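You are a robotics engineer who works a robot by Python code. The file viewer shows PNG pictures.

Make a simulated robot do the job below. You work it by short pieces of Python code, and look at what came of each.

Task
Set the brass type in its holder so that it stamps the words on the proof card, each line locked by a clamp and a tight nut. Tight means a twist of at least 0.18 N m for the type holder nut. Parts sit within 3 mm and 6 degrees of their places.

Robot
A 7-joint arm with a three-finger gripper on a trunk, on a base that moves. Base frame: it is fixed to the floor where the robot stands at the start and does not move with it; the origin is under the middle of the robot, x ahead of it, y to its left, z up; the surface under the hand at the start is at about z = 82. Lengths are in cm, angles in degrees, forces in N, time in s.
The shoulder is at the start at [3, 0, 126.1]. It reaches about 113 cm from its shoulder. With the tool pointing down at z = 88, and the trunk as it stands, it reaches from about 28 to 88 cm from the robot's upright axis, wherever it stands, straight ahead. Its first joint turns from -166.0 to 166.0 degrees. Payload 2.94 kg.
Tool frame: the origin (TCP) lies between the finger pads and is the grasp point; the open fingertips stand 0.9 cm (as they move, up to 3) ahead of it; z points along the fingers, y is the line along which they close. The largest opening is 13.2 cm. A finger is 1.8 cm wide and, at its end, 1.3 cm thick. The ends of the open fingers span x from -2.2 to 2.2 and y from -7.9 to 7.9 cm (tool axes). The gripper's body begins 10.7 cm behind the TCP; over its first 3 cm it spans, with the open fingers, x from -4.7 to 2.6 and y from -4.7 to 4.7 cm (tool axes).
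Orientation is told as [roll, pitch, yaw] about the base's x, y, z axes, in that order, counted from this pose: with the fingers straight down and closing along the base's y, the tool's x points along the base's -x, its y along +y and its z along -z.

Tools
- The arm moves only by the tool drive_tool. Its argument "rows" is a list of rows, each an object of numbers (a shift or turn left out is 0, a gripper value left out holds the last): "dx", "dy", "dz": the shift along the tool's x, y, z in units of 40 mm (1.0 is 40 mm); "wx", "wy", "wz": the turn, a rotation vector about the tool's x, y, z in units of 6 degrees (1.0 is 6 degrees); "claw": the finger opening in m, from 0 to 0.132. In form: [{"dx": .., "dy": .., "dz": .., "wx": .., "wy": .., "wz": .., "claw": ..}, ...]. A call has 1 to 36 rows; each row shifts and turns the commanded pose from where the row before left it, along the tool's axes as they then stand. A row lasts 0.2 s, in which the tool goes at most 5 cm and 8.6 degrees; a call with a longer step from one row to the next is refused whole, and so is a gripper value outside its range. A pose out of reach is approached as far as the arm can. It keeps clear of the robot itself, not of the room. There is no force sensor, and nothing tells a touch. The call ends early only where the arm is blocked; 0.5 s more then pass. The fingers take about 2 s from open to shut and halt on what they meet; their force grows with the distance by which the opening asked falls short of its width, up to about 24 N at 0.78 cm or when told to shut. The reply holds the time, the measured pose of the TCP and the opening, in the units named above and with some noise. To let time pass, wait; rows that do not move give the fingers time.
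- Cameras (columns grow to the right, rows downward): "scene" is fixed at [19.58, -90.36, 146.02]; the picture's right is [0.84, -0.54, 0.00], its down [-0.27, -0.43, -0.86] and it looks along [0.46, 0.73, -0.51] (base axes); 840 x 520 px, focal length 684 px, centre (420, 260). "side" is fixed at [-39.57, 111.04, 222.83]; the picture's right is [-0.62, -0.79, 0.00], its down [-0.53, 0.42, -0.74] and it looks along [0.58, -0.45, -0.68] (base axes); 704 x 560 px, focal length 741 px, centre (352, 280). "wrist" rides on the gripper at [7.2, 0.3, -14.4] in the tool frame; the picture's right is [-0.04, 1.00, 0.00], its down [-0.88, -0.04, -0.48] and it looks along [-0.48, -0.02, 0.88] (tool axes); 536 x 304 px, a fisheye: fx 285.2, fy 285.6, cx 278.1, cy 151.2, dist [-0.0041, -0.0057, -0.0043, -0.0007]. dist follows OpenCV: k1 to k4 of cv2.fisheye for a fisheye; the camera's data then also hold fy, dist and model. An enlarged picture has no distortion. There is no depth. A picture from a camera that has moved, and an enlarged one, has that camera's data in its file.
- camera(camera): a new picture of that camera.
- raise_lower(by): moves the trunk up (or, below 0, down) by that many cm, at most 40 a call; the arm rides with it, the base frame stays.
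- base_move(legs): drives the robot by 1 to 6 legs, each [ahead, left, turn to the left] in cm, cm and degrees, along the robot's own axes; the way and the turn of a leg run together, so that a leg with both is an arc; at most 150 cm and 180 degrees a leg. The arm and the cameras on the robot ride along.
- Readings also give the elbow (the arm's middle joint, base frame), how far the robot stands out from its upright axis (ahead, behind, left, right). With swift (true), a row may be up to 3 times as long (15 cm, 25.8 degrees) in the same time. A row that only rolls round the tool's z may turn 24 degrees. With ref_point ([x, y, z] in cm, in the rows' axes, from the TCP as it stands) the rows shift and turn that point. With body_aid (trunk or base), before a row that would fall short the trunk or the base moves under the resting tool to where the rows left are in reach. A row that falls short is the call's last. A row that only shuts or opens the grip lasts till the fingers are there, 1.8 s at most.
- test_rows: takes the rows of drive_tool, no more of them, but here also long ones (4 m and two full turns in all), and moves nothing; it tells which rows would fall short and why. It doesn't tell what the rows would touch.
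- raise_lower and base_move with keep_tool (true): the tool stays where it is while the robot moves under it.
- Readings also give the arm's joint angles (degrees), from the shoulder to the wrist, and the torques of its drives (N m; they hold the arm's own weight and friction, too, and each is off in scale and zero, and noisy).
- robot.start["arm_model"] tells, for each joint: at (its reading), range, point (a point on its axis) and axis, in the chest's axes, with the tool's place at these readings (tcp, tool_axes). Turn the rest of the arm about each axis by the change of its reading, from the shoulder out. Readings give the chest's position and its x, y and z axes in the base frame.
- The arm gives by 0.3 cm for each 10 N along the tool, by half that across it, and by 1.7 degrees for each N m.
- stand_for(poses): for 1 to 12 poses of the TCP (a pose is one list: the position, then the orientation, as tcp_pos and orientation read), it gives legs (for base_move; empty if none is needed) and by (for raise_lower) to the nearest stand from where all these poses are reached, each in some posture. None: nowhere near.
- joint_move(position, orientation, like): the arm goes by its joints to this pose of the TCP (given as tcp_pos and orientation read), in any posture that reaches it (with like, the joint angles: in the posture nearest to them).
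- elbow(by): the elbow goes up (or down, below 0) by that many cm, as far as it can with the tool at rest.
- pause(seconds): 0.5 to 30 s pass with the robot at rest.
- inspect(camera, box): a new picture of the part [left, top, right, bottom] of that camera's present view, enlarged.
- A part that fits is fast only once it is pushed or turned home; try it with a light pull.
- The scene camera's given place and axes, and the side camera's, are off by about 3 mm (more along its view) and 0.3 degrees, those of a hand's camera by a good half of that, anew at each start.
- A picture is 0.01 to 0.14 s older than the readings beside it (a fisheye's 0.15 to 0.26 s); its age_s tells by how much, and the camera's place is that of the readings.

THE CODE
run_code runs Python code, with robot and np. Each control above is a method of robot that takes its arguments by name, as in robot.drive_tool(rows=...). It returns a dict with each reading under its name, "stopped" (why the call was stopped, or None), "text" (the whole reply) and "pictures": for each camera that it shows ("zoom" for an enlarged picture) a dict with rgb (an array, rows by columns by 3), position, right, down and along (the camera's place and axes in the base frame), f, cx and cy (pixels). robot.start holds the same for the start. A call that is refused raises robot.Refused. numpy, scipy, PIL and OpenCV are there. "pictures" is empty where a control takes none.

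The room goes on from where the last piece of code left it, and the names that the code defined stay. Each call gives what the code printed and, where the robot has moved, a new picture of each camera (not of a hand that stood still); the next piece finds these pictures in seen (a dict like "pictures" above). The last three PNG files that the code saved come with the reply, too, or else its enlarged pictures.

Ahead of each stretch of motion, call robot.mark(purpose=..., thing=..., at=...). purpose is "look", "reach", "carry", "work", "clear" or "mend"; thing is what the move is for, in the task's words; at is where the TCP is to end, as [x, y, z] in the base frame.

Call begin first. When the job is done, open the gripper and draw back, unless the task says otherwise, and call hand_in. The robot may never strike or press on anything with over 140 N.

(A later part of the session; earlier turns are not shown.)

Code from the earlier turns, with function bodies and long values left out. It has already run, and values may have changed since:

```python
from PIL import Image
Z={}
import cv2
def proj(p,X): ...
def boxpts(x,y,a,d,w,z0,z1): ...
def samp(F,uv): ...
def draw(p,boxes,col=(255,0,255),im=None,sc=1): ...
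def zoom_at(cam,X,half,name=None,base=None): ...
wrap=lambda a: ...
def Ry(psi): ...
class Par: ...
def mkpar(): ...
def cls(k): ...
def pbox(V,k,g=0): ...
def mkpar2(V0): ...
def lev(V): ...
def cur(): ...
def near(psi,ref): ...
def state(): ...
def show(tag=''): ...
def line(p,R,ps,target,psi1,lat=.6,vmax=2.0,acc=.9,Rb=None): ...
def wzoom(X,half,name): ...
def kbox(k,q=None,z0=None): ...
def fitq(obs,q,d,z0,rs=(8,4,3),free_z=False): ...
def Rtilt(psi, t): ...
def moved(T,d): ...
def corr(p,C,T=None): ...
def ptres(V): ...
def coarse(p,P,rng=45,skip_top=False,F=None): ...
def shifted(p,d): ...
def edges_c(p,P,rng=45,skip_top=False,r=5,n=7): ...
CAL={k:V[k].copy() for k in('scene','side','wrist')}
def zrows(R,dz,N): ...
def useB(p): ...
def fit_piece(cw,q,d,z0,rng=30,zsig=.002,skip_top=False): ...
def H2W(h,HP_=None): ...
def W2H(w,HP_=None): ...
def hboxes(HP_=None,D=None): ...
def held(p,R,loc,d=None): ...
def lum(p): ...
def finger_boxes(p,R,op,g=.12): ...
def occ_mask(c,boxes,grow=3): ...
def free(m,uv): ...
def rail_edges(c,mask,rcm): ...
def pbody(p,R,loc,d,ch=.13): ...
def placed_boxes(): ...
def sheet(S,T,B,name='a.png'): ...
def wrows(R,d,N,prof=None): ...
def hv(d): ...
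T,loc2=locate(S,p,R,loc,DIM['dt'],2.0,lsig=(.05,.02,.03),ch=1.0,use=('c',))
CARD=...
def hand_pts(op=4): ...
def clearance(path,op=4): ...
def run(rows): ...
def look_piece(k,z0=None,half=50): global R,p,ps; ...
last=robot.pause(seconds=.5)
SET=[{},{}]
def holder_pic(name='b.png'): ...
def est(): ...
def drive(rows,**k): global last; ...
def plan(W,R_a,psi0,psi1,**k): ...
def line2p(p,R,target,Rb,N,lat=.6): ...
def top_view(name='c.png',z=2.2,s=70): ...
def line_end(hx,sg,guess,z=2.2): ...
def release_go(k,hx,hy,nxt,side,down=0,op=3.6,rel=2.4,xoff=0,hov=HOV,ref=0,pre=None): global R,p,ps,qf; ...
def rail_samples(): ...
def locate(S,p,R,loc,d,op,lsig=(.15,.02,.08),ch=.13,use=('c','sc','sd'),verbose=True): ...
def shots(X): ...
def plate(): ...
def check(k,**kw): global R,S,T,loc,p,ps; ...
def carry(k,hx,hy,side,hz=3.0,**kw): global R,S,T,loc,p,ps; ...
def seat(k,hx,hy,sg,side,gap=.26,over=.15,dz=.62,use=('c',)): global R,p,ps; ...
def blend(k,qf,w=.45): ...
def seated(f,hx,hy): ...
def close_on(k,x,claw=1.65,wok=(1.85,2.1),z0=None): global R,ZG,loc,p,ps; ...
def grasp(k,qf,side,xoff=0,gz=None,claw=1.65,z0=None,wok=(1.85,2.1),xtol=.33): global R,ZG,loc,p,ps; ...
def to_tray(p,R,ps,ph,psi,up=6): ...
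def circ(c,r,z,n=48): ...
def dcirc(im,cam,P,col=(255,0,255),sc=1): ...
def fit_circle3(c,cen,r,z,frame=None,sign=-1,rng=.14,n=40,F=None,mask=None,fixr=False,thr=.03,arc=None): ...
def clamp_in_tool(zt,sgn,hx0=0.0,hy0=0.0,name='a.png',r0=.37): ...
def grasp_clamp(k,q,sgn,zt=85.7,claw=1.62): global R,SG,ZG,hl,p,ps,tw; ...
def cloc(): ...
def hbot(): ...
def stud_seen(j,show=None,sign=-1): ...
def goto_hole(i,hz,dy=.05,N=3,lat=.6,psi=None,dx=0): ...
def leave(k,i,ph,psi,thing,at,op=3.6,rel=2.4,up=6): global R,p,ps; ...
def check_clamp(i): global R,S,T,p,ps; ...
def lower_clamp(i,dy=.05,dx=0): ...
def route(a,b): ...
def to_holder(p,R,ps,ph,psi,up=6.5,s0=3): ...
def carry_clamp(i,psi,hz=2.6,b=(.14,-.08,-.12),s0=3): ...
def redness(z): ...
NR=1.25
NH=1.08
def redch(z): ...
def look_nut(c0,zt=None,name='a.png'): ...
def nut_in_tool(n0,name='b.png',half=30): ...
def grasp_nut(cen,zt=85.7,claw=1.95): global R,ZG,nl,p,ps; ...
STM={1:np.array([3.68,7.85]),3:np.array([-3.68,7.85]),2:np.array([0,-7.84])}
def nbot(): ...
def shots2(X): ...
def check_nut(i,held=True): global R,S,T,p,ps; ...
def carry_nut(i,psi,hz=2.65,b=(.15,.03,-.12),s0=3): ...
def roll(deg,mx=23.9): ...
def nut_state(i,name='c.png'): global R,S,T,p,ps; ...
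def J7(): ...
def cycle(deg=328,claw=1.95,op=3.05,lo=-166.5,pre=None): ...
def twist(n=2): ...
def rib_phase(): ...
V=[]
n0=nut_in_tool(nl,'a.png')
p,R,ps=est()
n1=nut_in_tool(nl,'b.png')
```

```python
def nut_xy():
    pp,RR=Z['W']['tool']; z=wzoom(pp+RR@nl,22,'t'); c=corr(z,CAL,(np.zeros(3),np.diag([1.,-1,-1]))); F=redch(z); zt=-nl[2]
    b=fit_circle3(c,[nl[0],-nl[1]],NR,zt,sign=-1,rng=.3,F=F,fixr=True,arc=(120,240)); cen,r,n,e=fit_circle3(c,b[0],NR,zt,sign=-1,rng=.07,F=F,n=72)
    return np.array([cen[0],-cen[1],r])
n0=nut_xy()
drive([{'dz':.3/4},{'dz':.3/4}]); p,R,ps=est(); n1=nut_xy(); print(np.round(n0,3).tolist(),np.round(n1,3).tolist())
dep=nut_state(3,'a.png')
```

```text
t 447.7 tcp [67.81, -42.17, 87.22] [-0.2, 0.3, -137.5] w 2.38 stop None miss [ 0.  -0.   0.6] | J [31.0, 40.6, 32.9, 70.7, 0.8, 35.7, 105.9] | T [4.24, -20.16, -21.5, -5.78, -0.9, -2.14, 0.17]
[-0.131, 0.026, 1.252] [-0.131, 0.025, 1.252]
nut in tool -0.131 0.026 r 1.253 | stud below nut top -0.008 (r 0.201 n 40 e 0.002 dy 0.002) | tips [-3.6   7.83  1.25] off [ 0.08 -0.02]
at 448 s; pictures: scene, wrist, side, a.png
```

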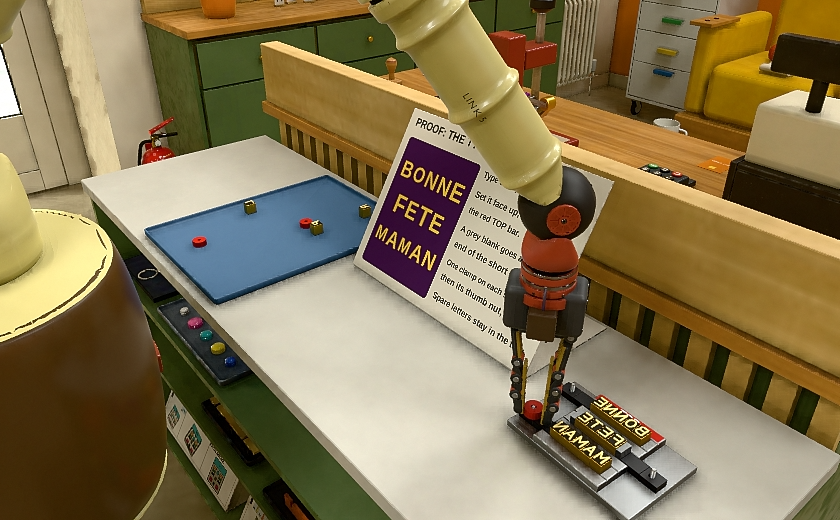

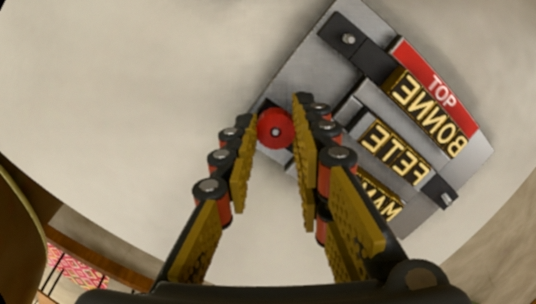

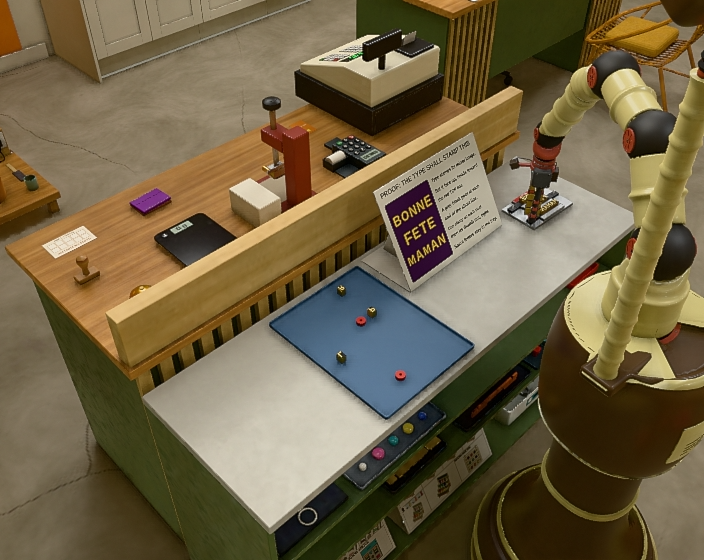

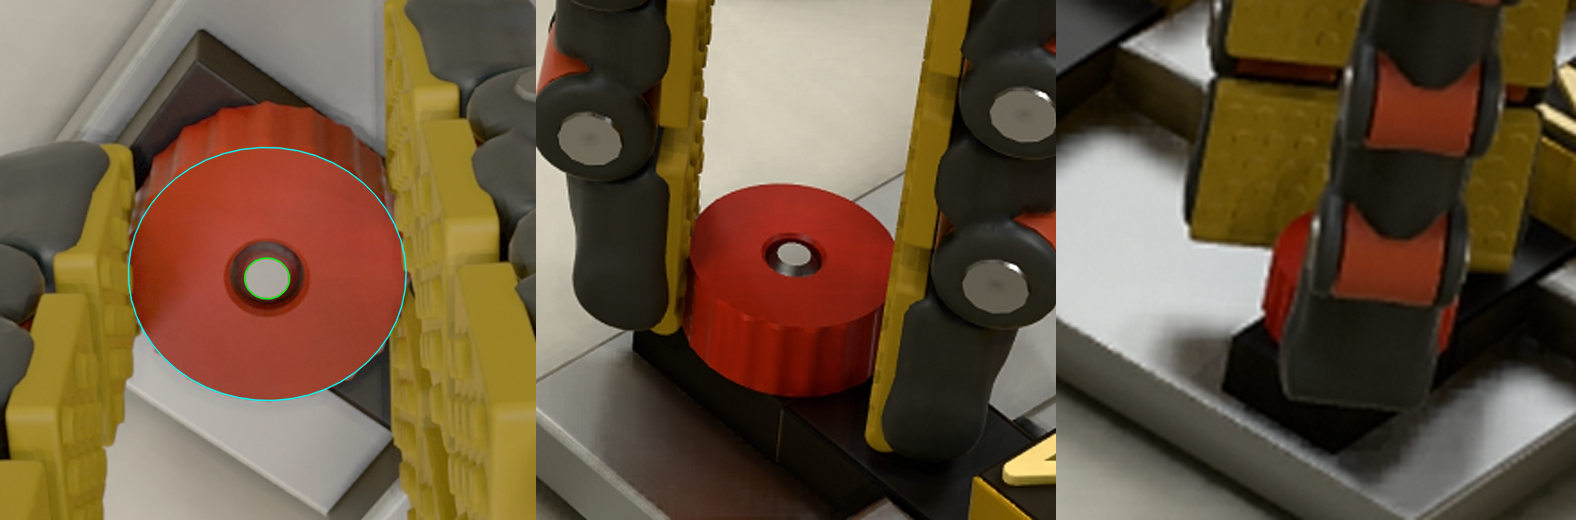

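```python
AM=robot.start['arm_model']; print(AM if len(str(AM))<1500 else str(AM)[:1500])
TQ=[last['joint torques']]
for k in range(2):
    r=robot.pause(seconds=.5); TQ.append(r['joint torques']); last=r; p,R,ps=est(); print(r['tcp_pos'],r['orientation'],r['joint angles'],r['joint torques'],np.round(nut_xy(),3).tolist())
TQ=np.array(TQ)
zs=zoom_at('scene',H2W([*STM[3],1.6]),24); c=corr(zs,CAL); im=np.array(zs['rgb']).copy()
draw(c,[T[0]+boxpts(x,sy*(1.19+.68),0,1.8,1.36,2.96,2.0)@T[1].T for x,sy in((0,-1),(1.3,1),(-1.3,1))],im=im); draw(c,[H2W(boxpts(-3.68,7.85-1.15,0,1.97,5.27,0,1.0))],col=(0,255,0),im=im)
Image.fromarray(cv2.resize(np.clip(255*(im/255.)**.6,0,255).astype('uint8'),None,fx=1.6,fy=1.6,interpolation=cv2.INTER_CUBIC)).save('a.png')
```

```text
{'at': [3.78, 4.49, 26.94, 109.76, 0.01, 38.66, -3.79], 'range': [[-164.0, 164.0], [-84.0, 118.0], [-26.0, 95.0], [2.0, 147.0], [-164.0, 164.0], [-115.0, 115.0], [-172.0, 172.0]], 'point': [[2.59, -0.08, -17.68], [2.52, -0.09, 0.12], [4.18, -0.22, 22.42], [19.29, -1.24, 39.39], [30.81, -1.99, 31.74], [48.45, -3.14, 9.94], [48.5, -3.13, 2.94]], 'axis': [[0.0038, 0.0007, -1.0], [0.0659, 0.9978, 0.001], [0.0659, 0.9978, 0.001], [0.0659, 0.9978, 0.001], [0.6285, -0.0408, -0.7768], [0.0661, 0.9978, 0.0011], [0.0066, 0.0007, -1.0]], 'slides': [False, False, False, False, False, False, False], 'tcp': [48.63, -3.12, -16.86], 'tool_axes': [[-1.0, 0.0, -0.0066], [0.0, 1.0, 0.0007], [0.0066, 0.0007, -1.0]]}
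[67.81, -42.17, 87.2] [-0.2, 0.2, -137.6] [31.0, 40.8, 32.9, 70.6, 0.6, 35.8, 106.2] [3.43, -19.02, -22.38, -6.15, -0.85, -2.5, 0.15] [-0.136, 0.02, 1.253]
[67.81, -42.17, 87.2] [-0.3, 0.2, -137.7] [31.0, 40.8, 32.9, 70.6, 0.6, 35.8, 106.2] [3.51, -19.71, -22.4, -5.69, -0.63, -2.5, 0.02] [-0.137, 0.02, 1.254]
at 449 s; pictures: scene, wrist, side, a.png
```

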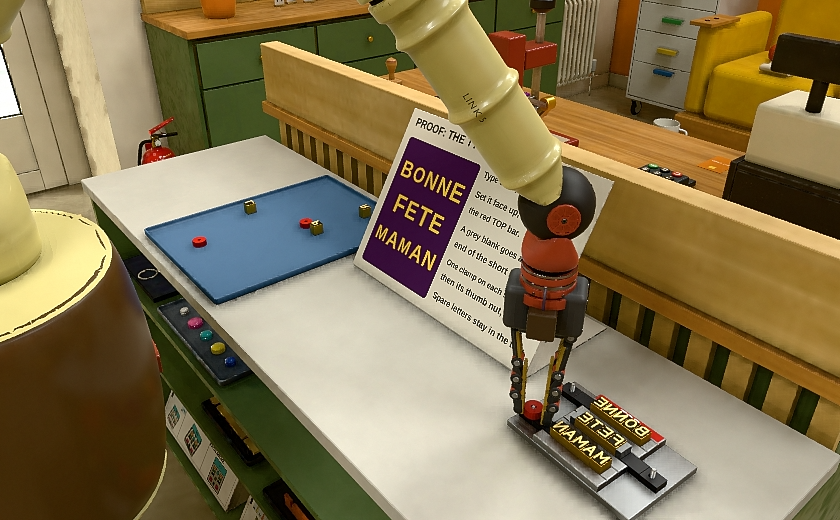

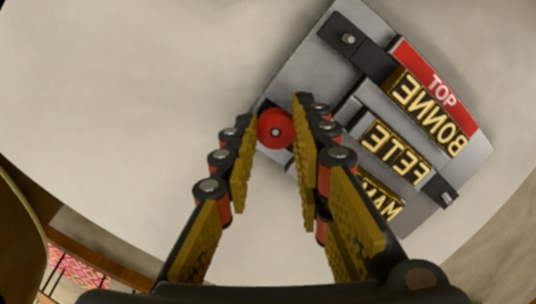

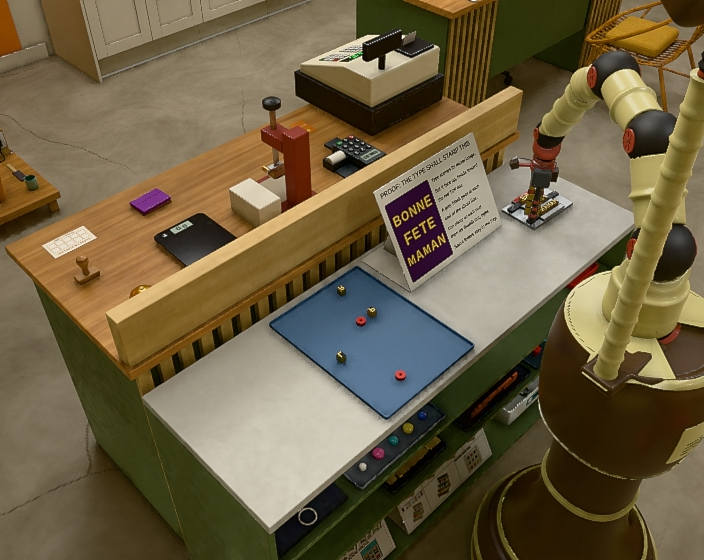

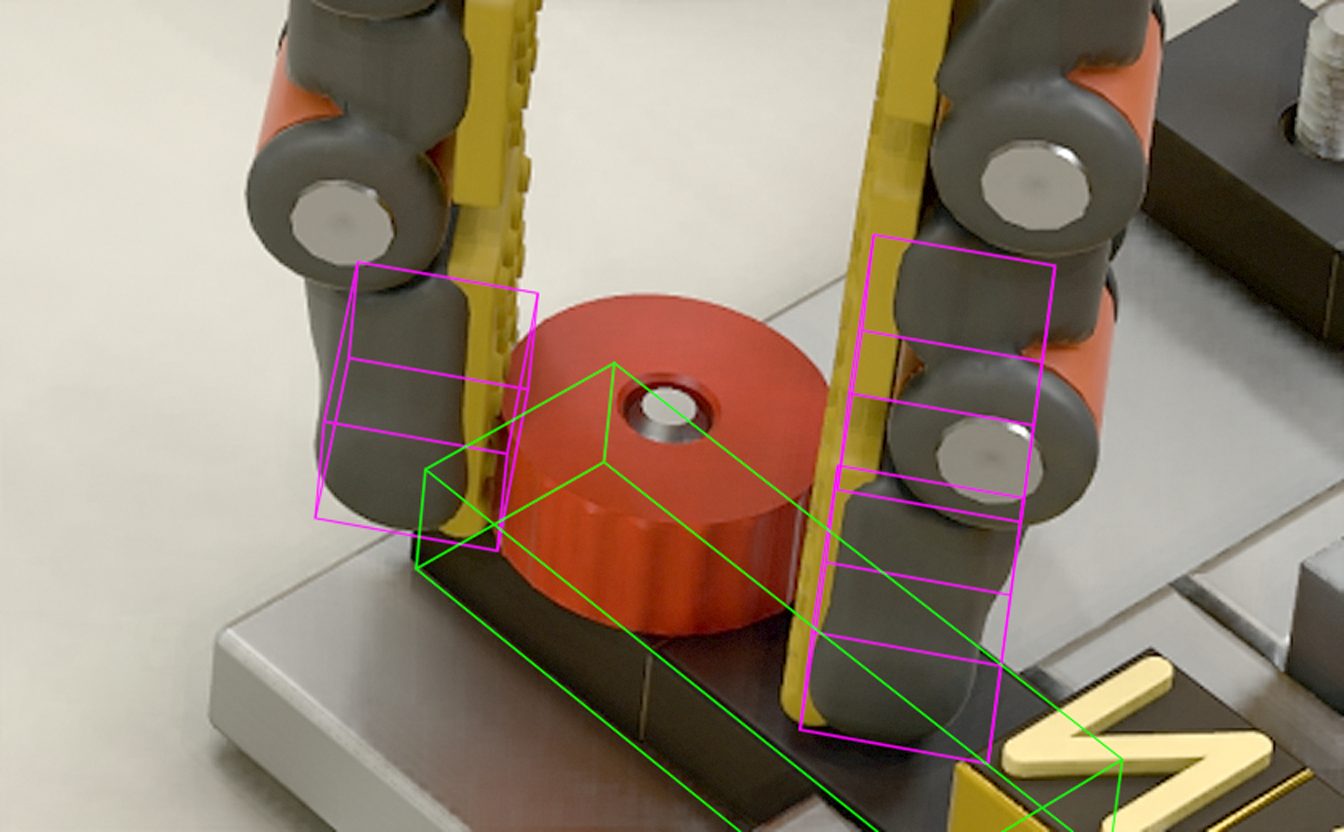

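```python
def rd(r):
    J=r['joint angles']; y=r['orientation'][2]; dl=wrap(y-(-J[0]-J[6]-J[4]*np.cos(np.radians(J[5]))))
    return 't %.1f yaw %.1f J7 %.1f d %.2f T7 %.2f w %.2f'%(r['time_s'],y,J[6],dl,r['joint torques'][6],r['gripper_width'])
drive([{'dz':-.5/4},{'dz':-.45/4},{},{'wz':1.5/6},{'wz':1.5/6}]); print(rd(last))
for k in range(5):
    last=robot.pause(seconds=.5); print(rd(last),last['joint torques'])
a=rib_phase(); print(nut_xy())
```

```text
t 450.2 tcp [67.84, -42.06, 87.25] [-0.3, 0.1, -140.6] w 2.38 stop None miss [ 0.03  0.11 -0.9 ] | J [31.0, 40.0, 33.1, 71.3, 0.6, 35.4, 109.1] | T [4.8, -27.71, -28.74, -6.43, -1.09, 0.13, 0.27]
t 450.2 yaw -140.6 J7 109.1 d -0.01 T7 0.27 w 2.38
t 450.7 yaw -140.7 J7 109.2 d 0.07 T7 0.24 w 2.38 [5.42, -27.59, -29.02, -6.61, -0.85, 0.04, 0.24]
t 451.2 yaw -140.8 J7 109.2 d -0.03 T7 0.26 w 2.38 [4.85, -27.44, -29.14, -6.72, -1.32, 0.39, 0.26]
t 451.7 yaw -140.8 J7 109.2 d -0.03 T7 0.13 w 2.38 [4.82, -27.12, -29.44, -6.75, -0.84, 0.46, 0.13]
t 452.2 yaw -140.8 J7 109.3 d 0.07 T7 0.21 w 2.38 [5.3, -27.86, -29.54, -6.73, -0.91, 0.4, 0.21]
t 452.7 yaw -140.8 J7 109.3 d 0.07 T7 0.18 w 2.38 [4.68, -27.68, -29.45, -6.49, -1.18, 0.21, 0.18]
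knurl in tool 0.9 (amp 0.012)  yaw -140.8  world mod 18: 4.1
[-0.15  0.01  1.25]
at 453 s; pictures: scene, wrist, side, 1093_zoom.png, 1094_zoom.png
```

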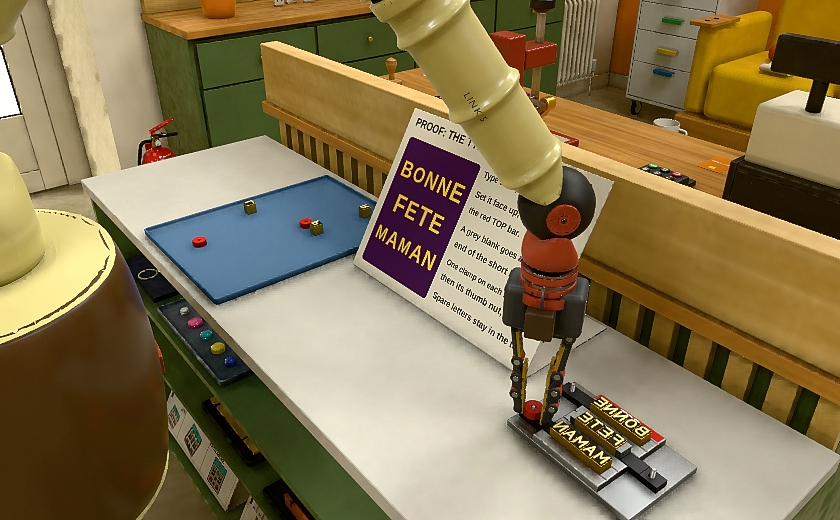

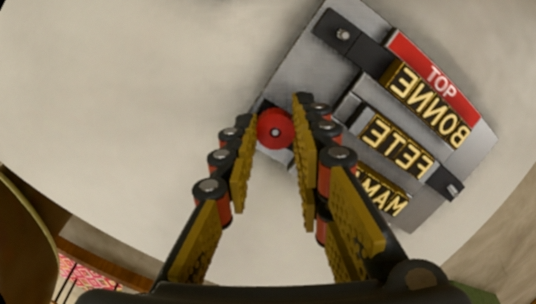

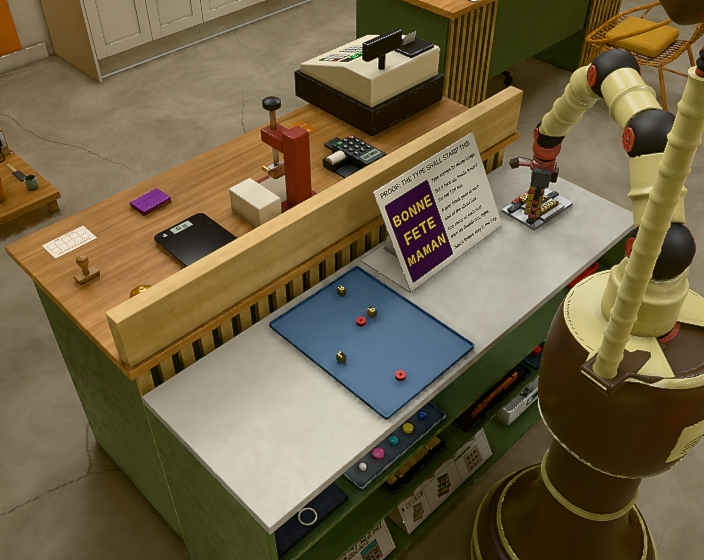

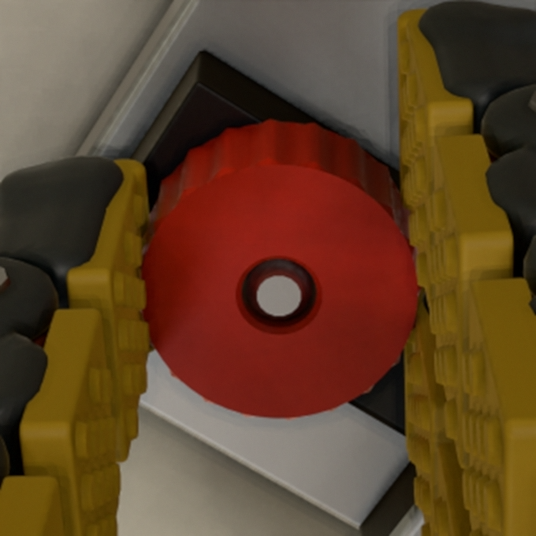

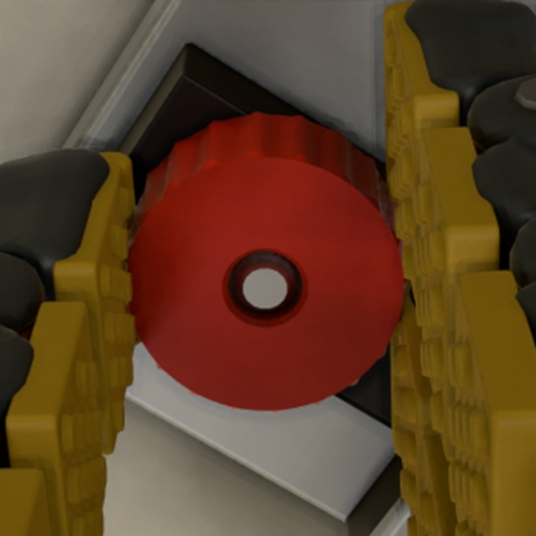

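```python
SC=[]
import io,contextlib
def quiet(f,*a,**k):
    with contextlib.redirect_stdout(io.StringIO()): return f(*a,**k)
for k in range(8):
    quiet(drive,[{'wz':3/6},{'wz':3/6}]); v=[last]
    for j in range(2): last=robot.pause(seconds=.5); v.append(last)
    a=quiet(rib_phase); n=nut_xy(); tq=np.mean([r['joint torques'] for r in v],0)
    dl=np.mean([wrap(r['orientation'][2]+r['joint angles'][0]+r['joint angles'][6]+r['joint angles'][4]*.815) for r in v])
    SC.append((last['orientation'][2],tq[6]-.1)); print('yaw %.1f twist %.2f'%SC[-1],[r['joint torques'][6] for r in v],'d %.2f w %.2f knurl %.1f nut'%(dl,last['gripper_width'],a),np.round(n,2),'z',last['tcp_pos'][2],'T',np.round(tq[:6],1))
    if tq[6]-.1>.27: break
dep=nut_state(3,'a.png')
```

```text
yaw -146.5 twist 0.23 [0.43, 0.3, 0.26] d -0.01 w 2.38 knurl 1.8 nut [-0.14 -0.01  1.25] z 87.25 T [  3.1 -27.4 -28.3  -5.8   0.2   0.3]
yaw -152.0 twist 0.31 [0.59, 0.28, 0.36] d 0.06 w 2.42 knurl 15.9 nut [-0.16 -0.01  1.25] z 87.26 T [  2.7 -27.6 -27.8  -5.7   0.4   0.6]
nut in tool -0.163 -0.014 r 1.256 | stud below nut top -0.010 (r 0.201 n 40 e 0.002 dy 0.001) | tips [-3.55  7.79  1.22] off [ 0.13 -0.06]
at 456 s; pictures: scene, wrist, side, a.png
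```

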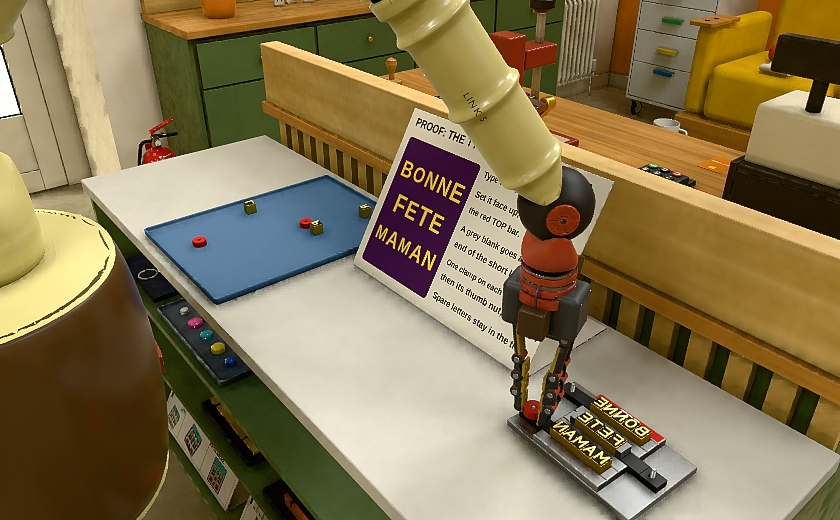

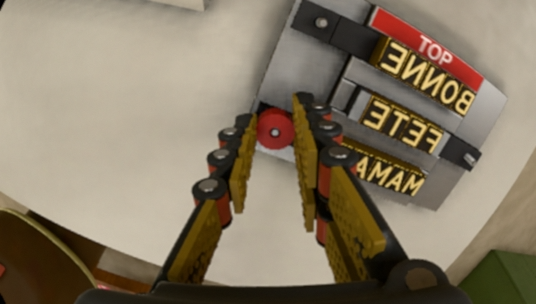

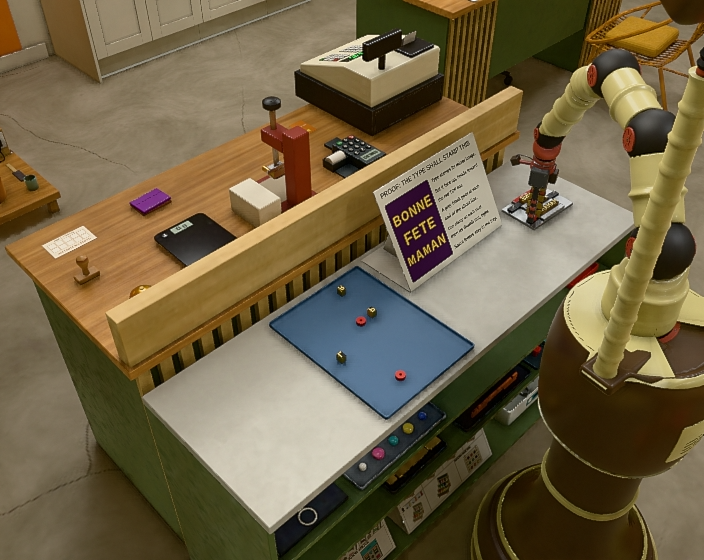

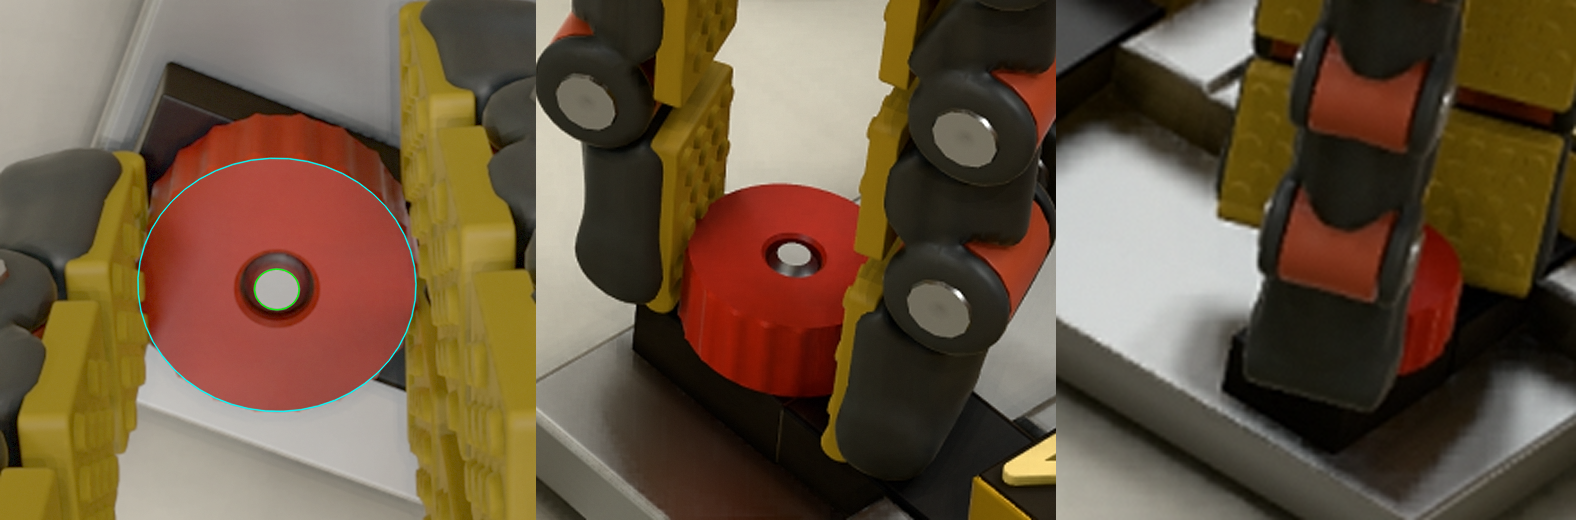

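```python
def step(deg,n=3):
    global last
    k=max(2,int(np.ceil(deg/4))); quiet(drive,[{'wz':deg/k/6}]*k); v=[last]
    for j in range(n): last=robot.pause(seconds=.5); v.append(last)
    a=quiet(rib_phase); nn=nut_xy(); tq=np.mean([r['joint torques'] for r in v[1:]],0)
    print('yaw %.1f held twist %.2f'%(last['orientation'][2],tq[6]-.1),[r['joint torques'][6] for r in v],'w %.2f knurl %.1f nut'%(last['gripper_width'],a),np.round(nn,2),'z',last['tcp_pos'][2],'T',np.round(tq[:6],1)); return tq[6]-.1,a
step(7,4)
```

```text
yaw -159.7 held twist 0.08 [0.16, 0.25, 0.19, 0.14, 0.12] w 2.41 knurl 15.0 nut [-0.01  0.04  1.25] z 87.34 T [ -1.2 -28.4 -31.   -7.9   0.5  -0.7]
at 459 s; pictures: scene, wrist, side, 1125_zoom.png, 1126_zoom.png
```

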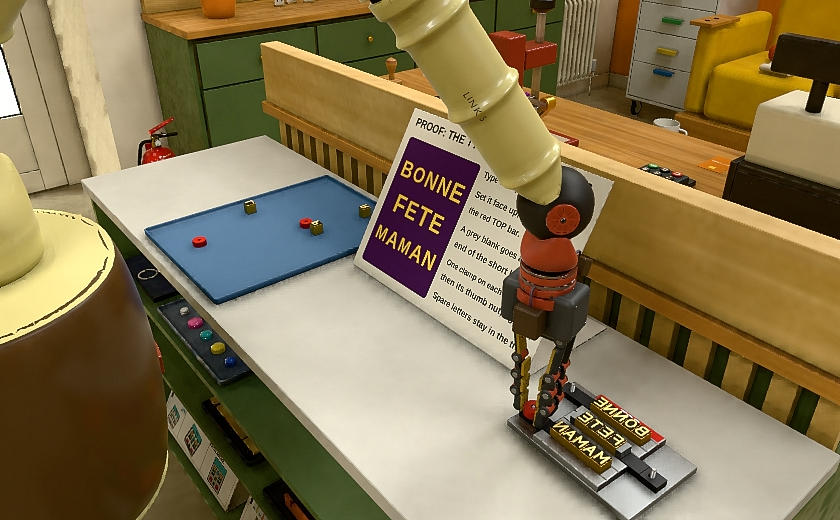

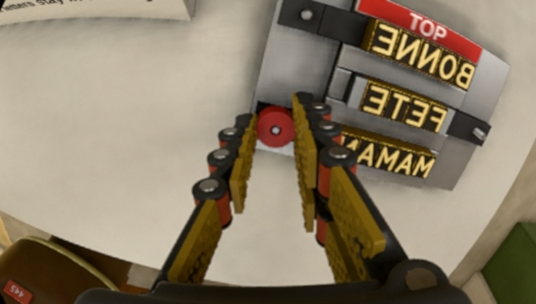

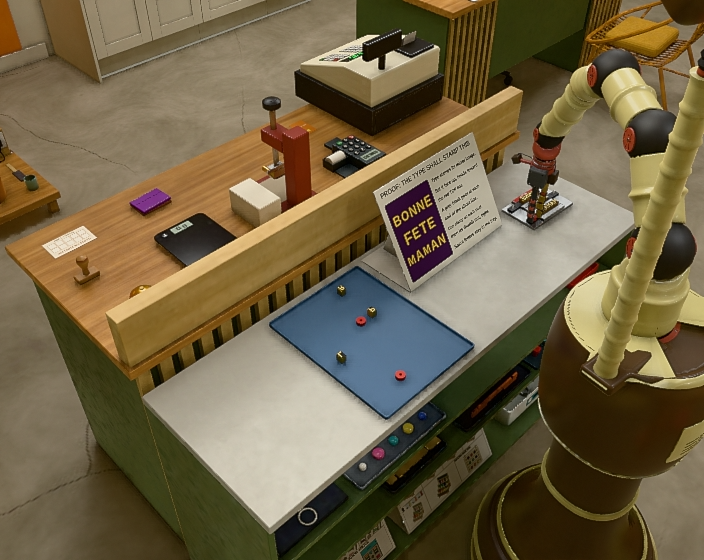

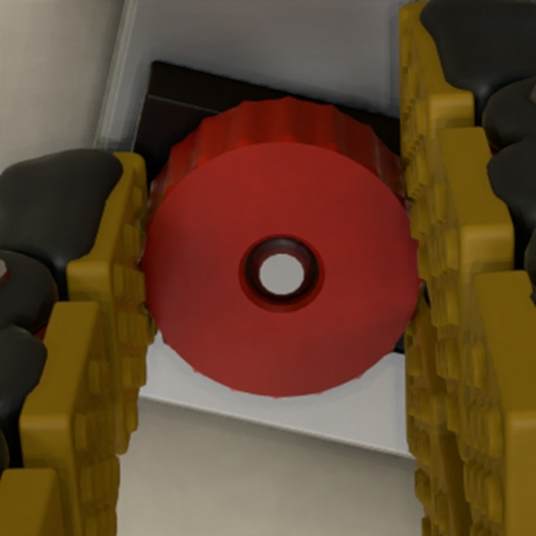

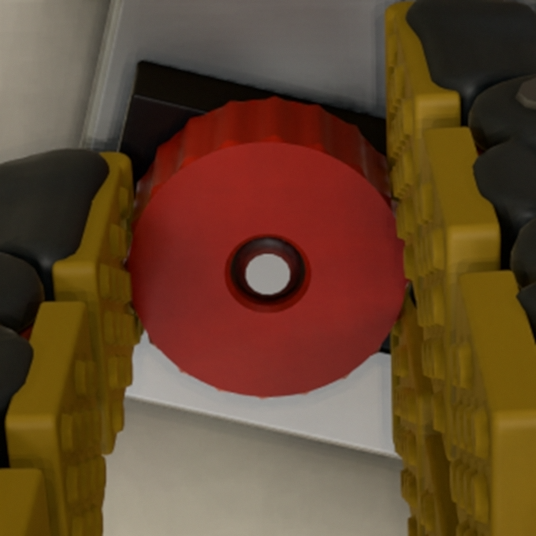

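```python
dep=nut_state(3,'a.png')
while J7()<159:
    tw_,a=step(6.5,2)
    if tw_>.27: break
dep=nut_state(3,'b.png')
```

```text
nut in tool -0.007 0.036 r 1.253 | stud below nut top -0.014 (r 0.201 n 40 e 0.001 dy 0.000) | tips [-3.7   7.8   1.27] off [-0.02 -0.05]
yaw -166.3 held twist 0.12 [0.1, 0.2, 0.25] w 2.44 knurl 14.8 nut [-0.01  0.06  1.25] z 87.33 T [  2.1 -28.2 -31.3  -8.2  -0.1  -0.7]
yaw -172.8 held twist 0.03 [0.21, 0.16, 0.1] w 2.44 knurl 14.6 nut [-0.03  0.07  1.25] z 87.34 T [  2.5 -28.  -31.8  -7.9  -0.   -0.7]
yaw -179.0 held twist 0.02 [0.16, 0.21, 0.03] w 2.44 knurl 14.6 nut [-0.06  0.06  1.25] z 87.29 T [  3.5 -28.6 -31.1  -7.8  -0.3  -0.9]
yaw 174.5 held twist 0.18 [0.27, 0.33, 0.22] w 2.44 knurl 14.6 nut [-0.09  0.05  1.25] z 87.29 T [  2.3 -27.2 -28.1  -5.8  -0.3   0.6]
yaw 167.5 held twist 0.04 [0.23, 0.06, 0.22] w 2.41 knurl 14.4 nut [-0.15  0.01  1.25] z 87.2 T [  2.  -26.9 -27.1  -4.8   0.    1.4]
nut in tool -0.149 0.013 r 1.253 | stud below nut top -0.009 (r 0.201 n 40 e 0.002 dy -0.001) | tips [-3.55  7.88  1.27] off [0.13 0.03]
at 468 s; pictures: scene, wrist, side, a.png, b.png
```

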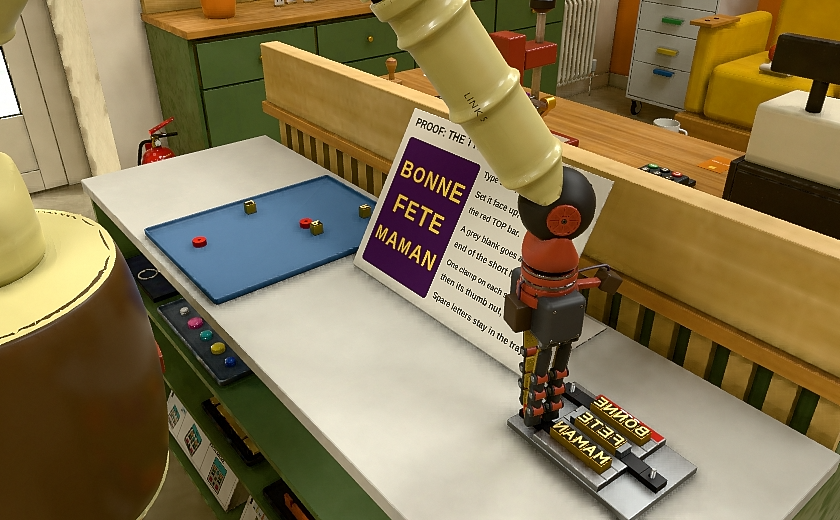

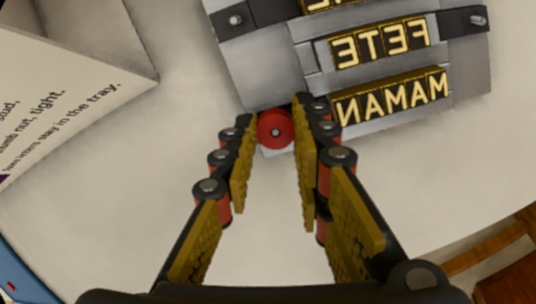

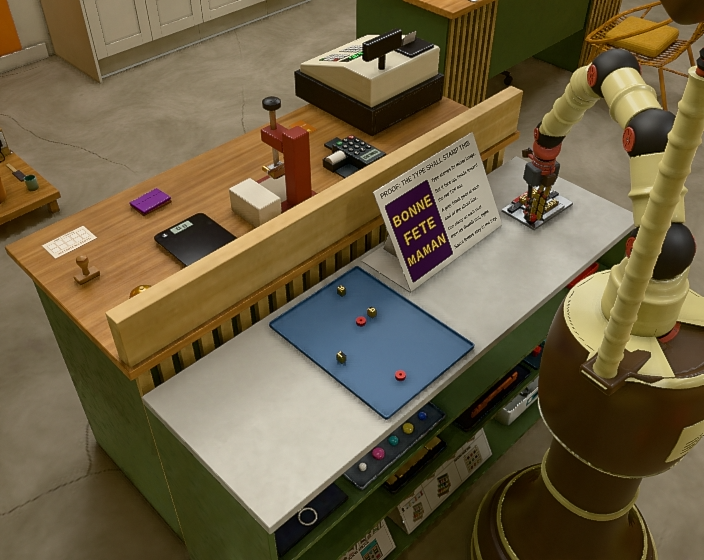

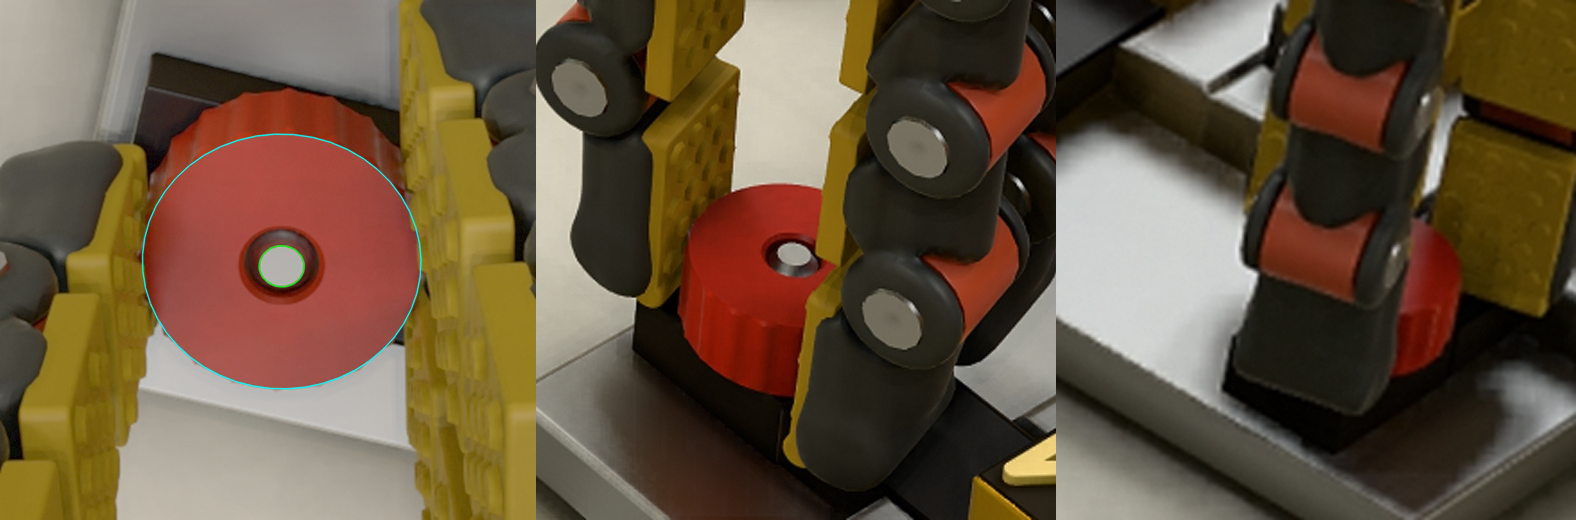

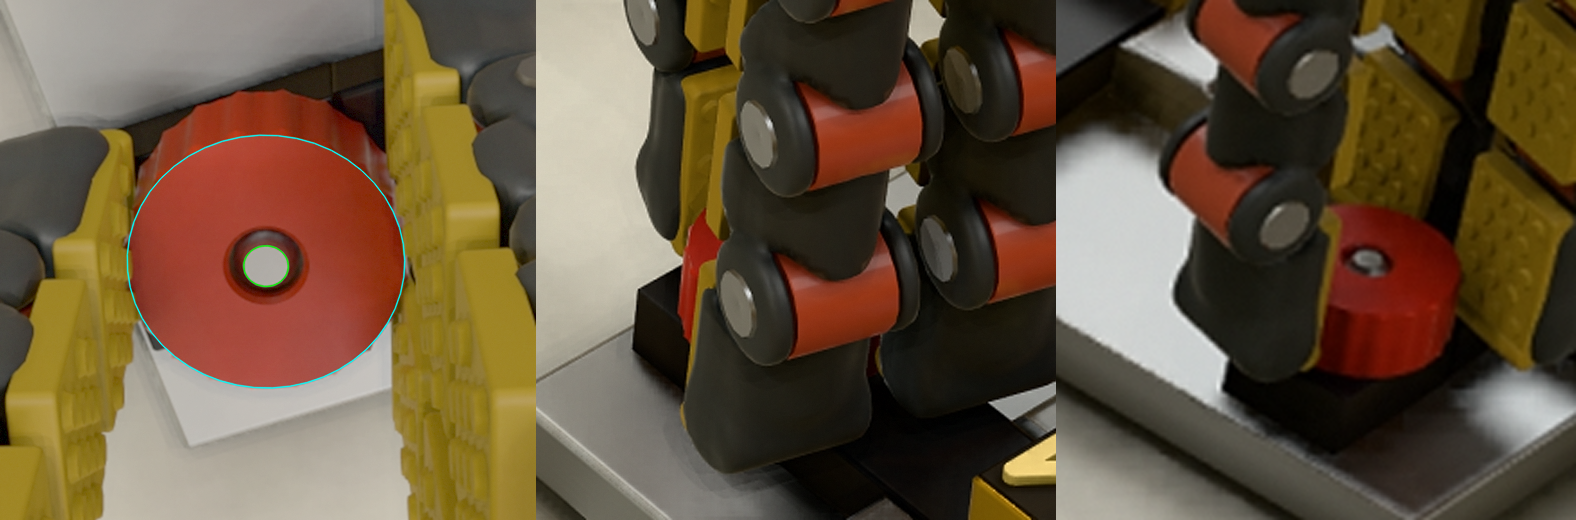

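```python
print(J7(),last['text'].split('joints allow')[1][:60])
for d in(7,9,11,14):
    print(d,robot.test_rows(rows=[{'wz':d/12}]*2)['text'][:260].replace('\n',' | '))
```

```text
Traceback (most recent call last):
  File "code134", line 1, in <module>
    print(J7(),last['text'].split('joints allow')[1][:60])
               ~~~~~~~~~~~~~~~~~~~~~~~~~~~~~~~~~~^^^
IndexError: list index out of range
at 468 s; pictures: none, as the robot has not moved
```

```python
print(J7())
for d in(7,9,11,14):
    print(d,robot.test_rows(rows=[{'wz':d/12}]*2)['text'][:300].replace('\n',' | '))
```

```text
160.8
7 every row is in reach
9 every row is in reach
11 every row is in reach
14 every row is in reach
at 468 s; pictures: scene, wrist, side
```

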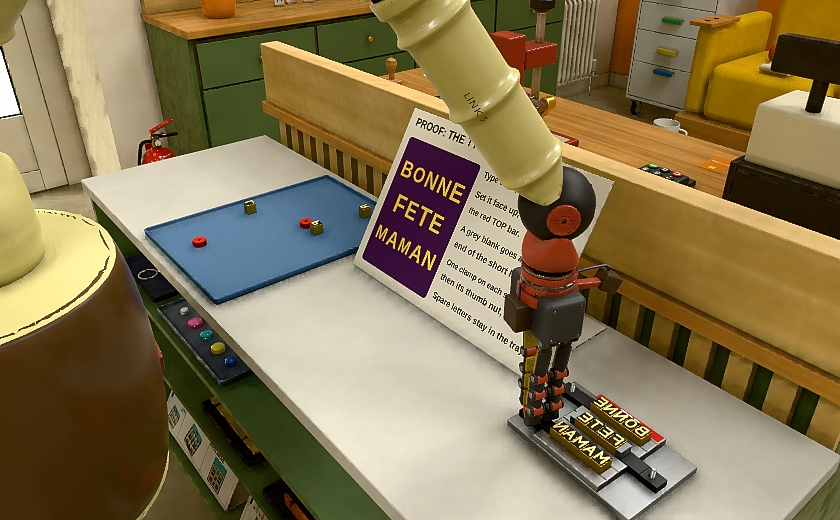

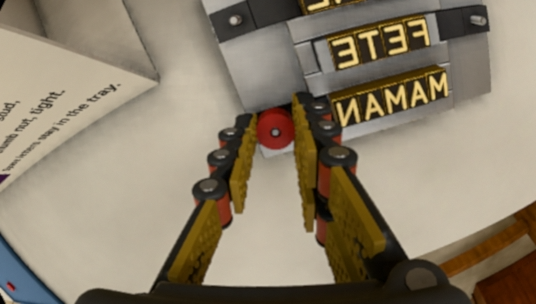

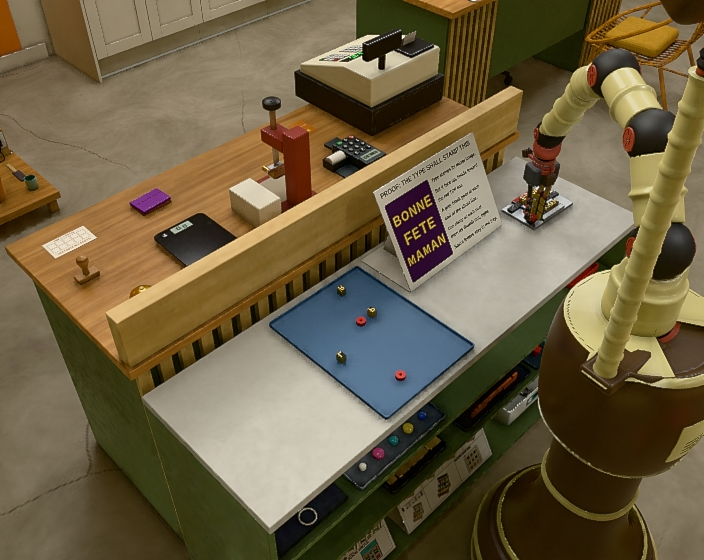

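```python
tw_,a=step(5,3)
if tw_<.27: tw_,a=step(4.5,3)
print(J7())
```

```text
yaw 163.0 held twist 0.23 [0.39, 0.45, 0.2, 0.35] w 2.41 knurl 14.2 nut [-0.14 -0.02  1.26] z 87.2 T [  2.3 -26.6 -27.4  -5.4   0.    1.4]
yaw 158.5 held twist 0.11 [0.4, 0.29, 0.05, 0.3] w 2.43 knurl 13.6 nut [-0.11 -0.02  1.25] z 87.21 T [  2.  -27.  -27.8  -5.6   0.3   1.2]
170.1
at 473 s; pictures: scene, wrist, side, 1190_zoom.png, 1196_zoom.png, 1197_zoom.png
```

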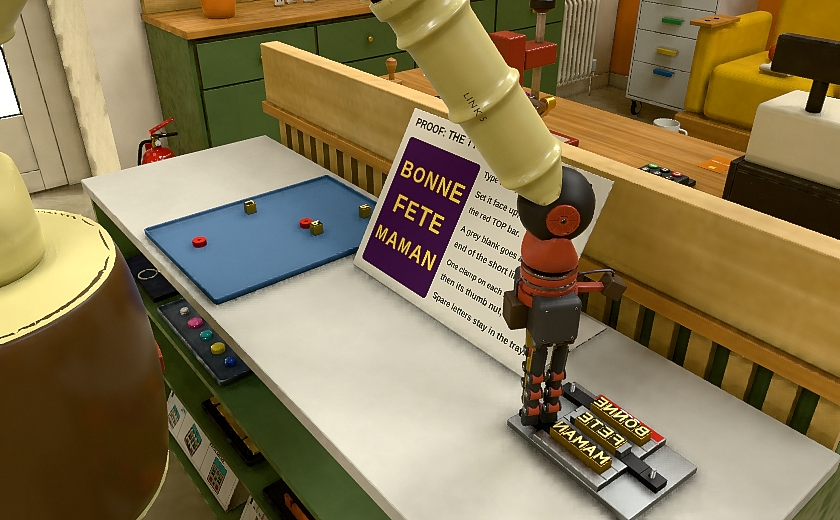

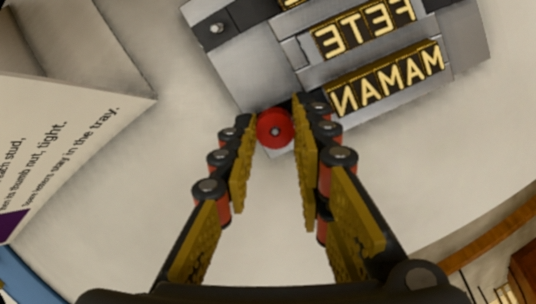

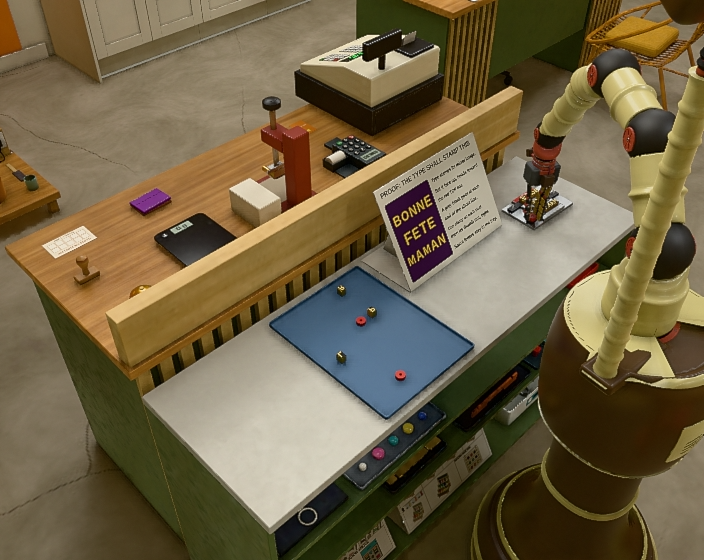

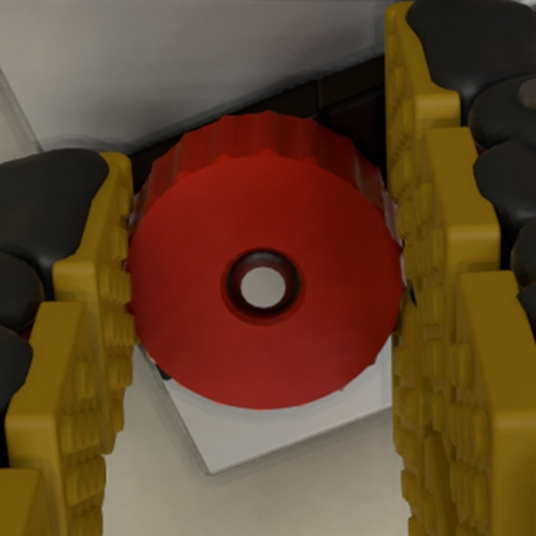

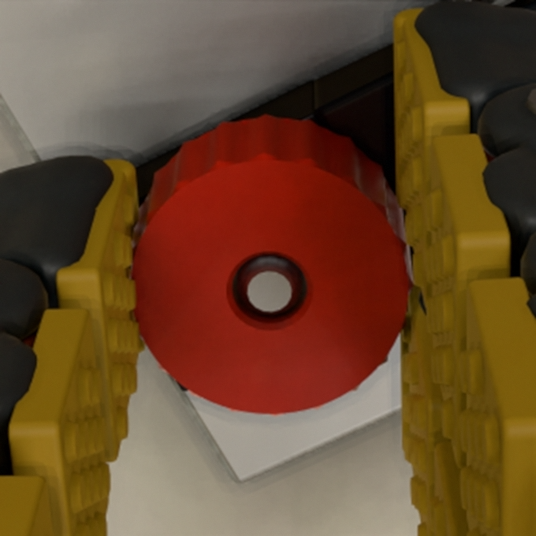

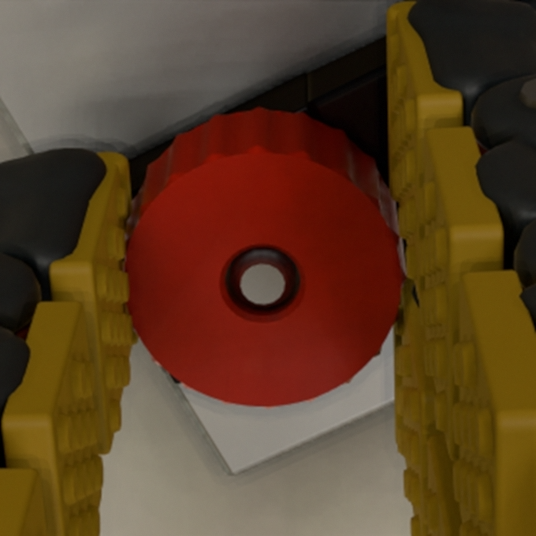

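```python
for i in(1,2,3):
    for zz in(87.2,87.8):
        X=np.r_[H2W([*STM[i],0])[:2],zz]; cl=[(clearance([(X,Ry(a))],3.1),a) for a in range(-180,180,5)]
        print(i,zz,min(cl),min(c[0][1] for c in cl))
X=np.r_[H2W([*STM[1],0])[:2],87.2]; print([(a,clearance([(X,Ry(a))],3.1)[0]) for a in range(-180,-85,10)])
# the hand camera's real size
ims=[]
for cam,hh in(('scene',45),('side',30)):
    X=p+R@[8.3,.3,-14.6]; z=zoom_at(cam,X,hh); c=corr(z,CAL); im=np.array(z['rgb']).copy(); uv=proj(c,X)[0]
    for r in(2.0,2.6): cv2.circle(im,(int(uv[0]),int(uv[1])),int(r*c['f']/np.linalg.norm(X-c['position'])),(0,255,255),1)
    ims.append(im[:520])
Image.fromarray(np.hstack(ims)).save('a.png')
z=zoom_at('scene',np.array([82,-33,99]),110); c=corr(z,CAL); im=np.array(z['rgb']).copy(); dcirc(im,c,CARD); Image.fromarray(im).save('b.png')
```

```text
1 87.2 ((1.0, 11.8), -130) 9.7
1 87.8 ((1.3, 11.3), -135) 9.7
2 87.2 ((15.4, 17.9), -115) 14.2
2 87.8 ((15.5, 18.5), -110) 14.2
3 87.2 ((5.9, 22.4), -60) 17.0
3 87.8 ((6.1, 22.4), -60) 17.0
[(-180, 3.0), (-170, 3.1), (-160, 3.4), (-150, 2.2), (-140, 1.3), (-130, 1.0), (-120, 1.5), (-110, 2.4), (-100, 3.6), (-90, 4.8)]
at 473 s; pictures: a.png, b.png
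```

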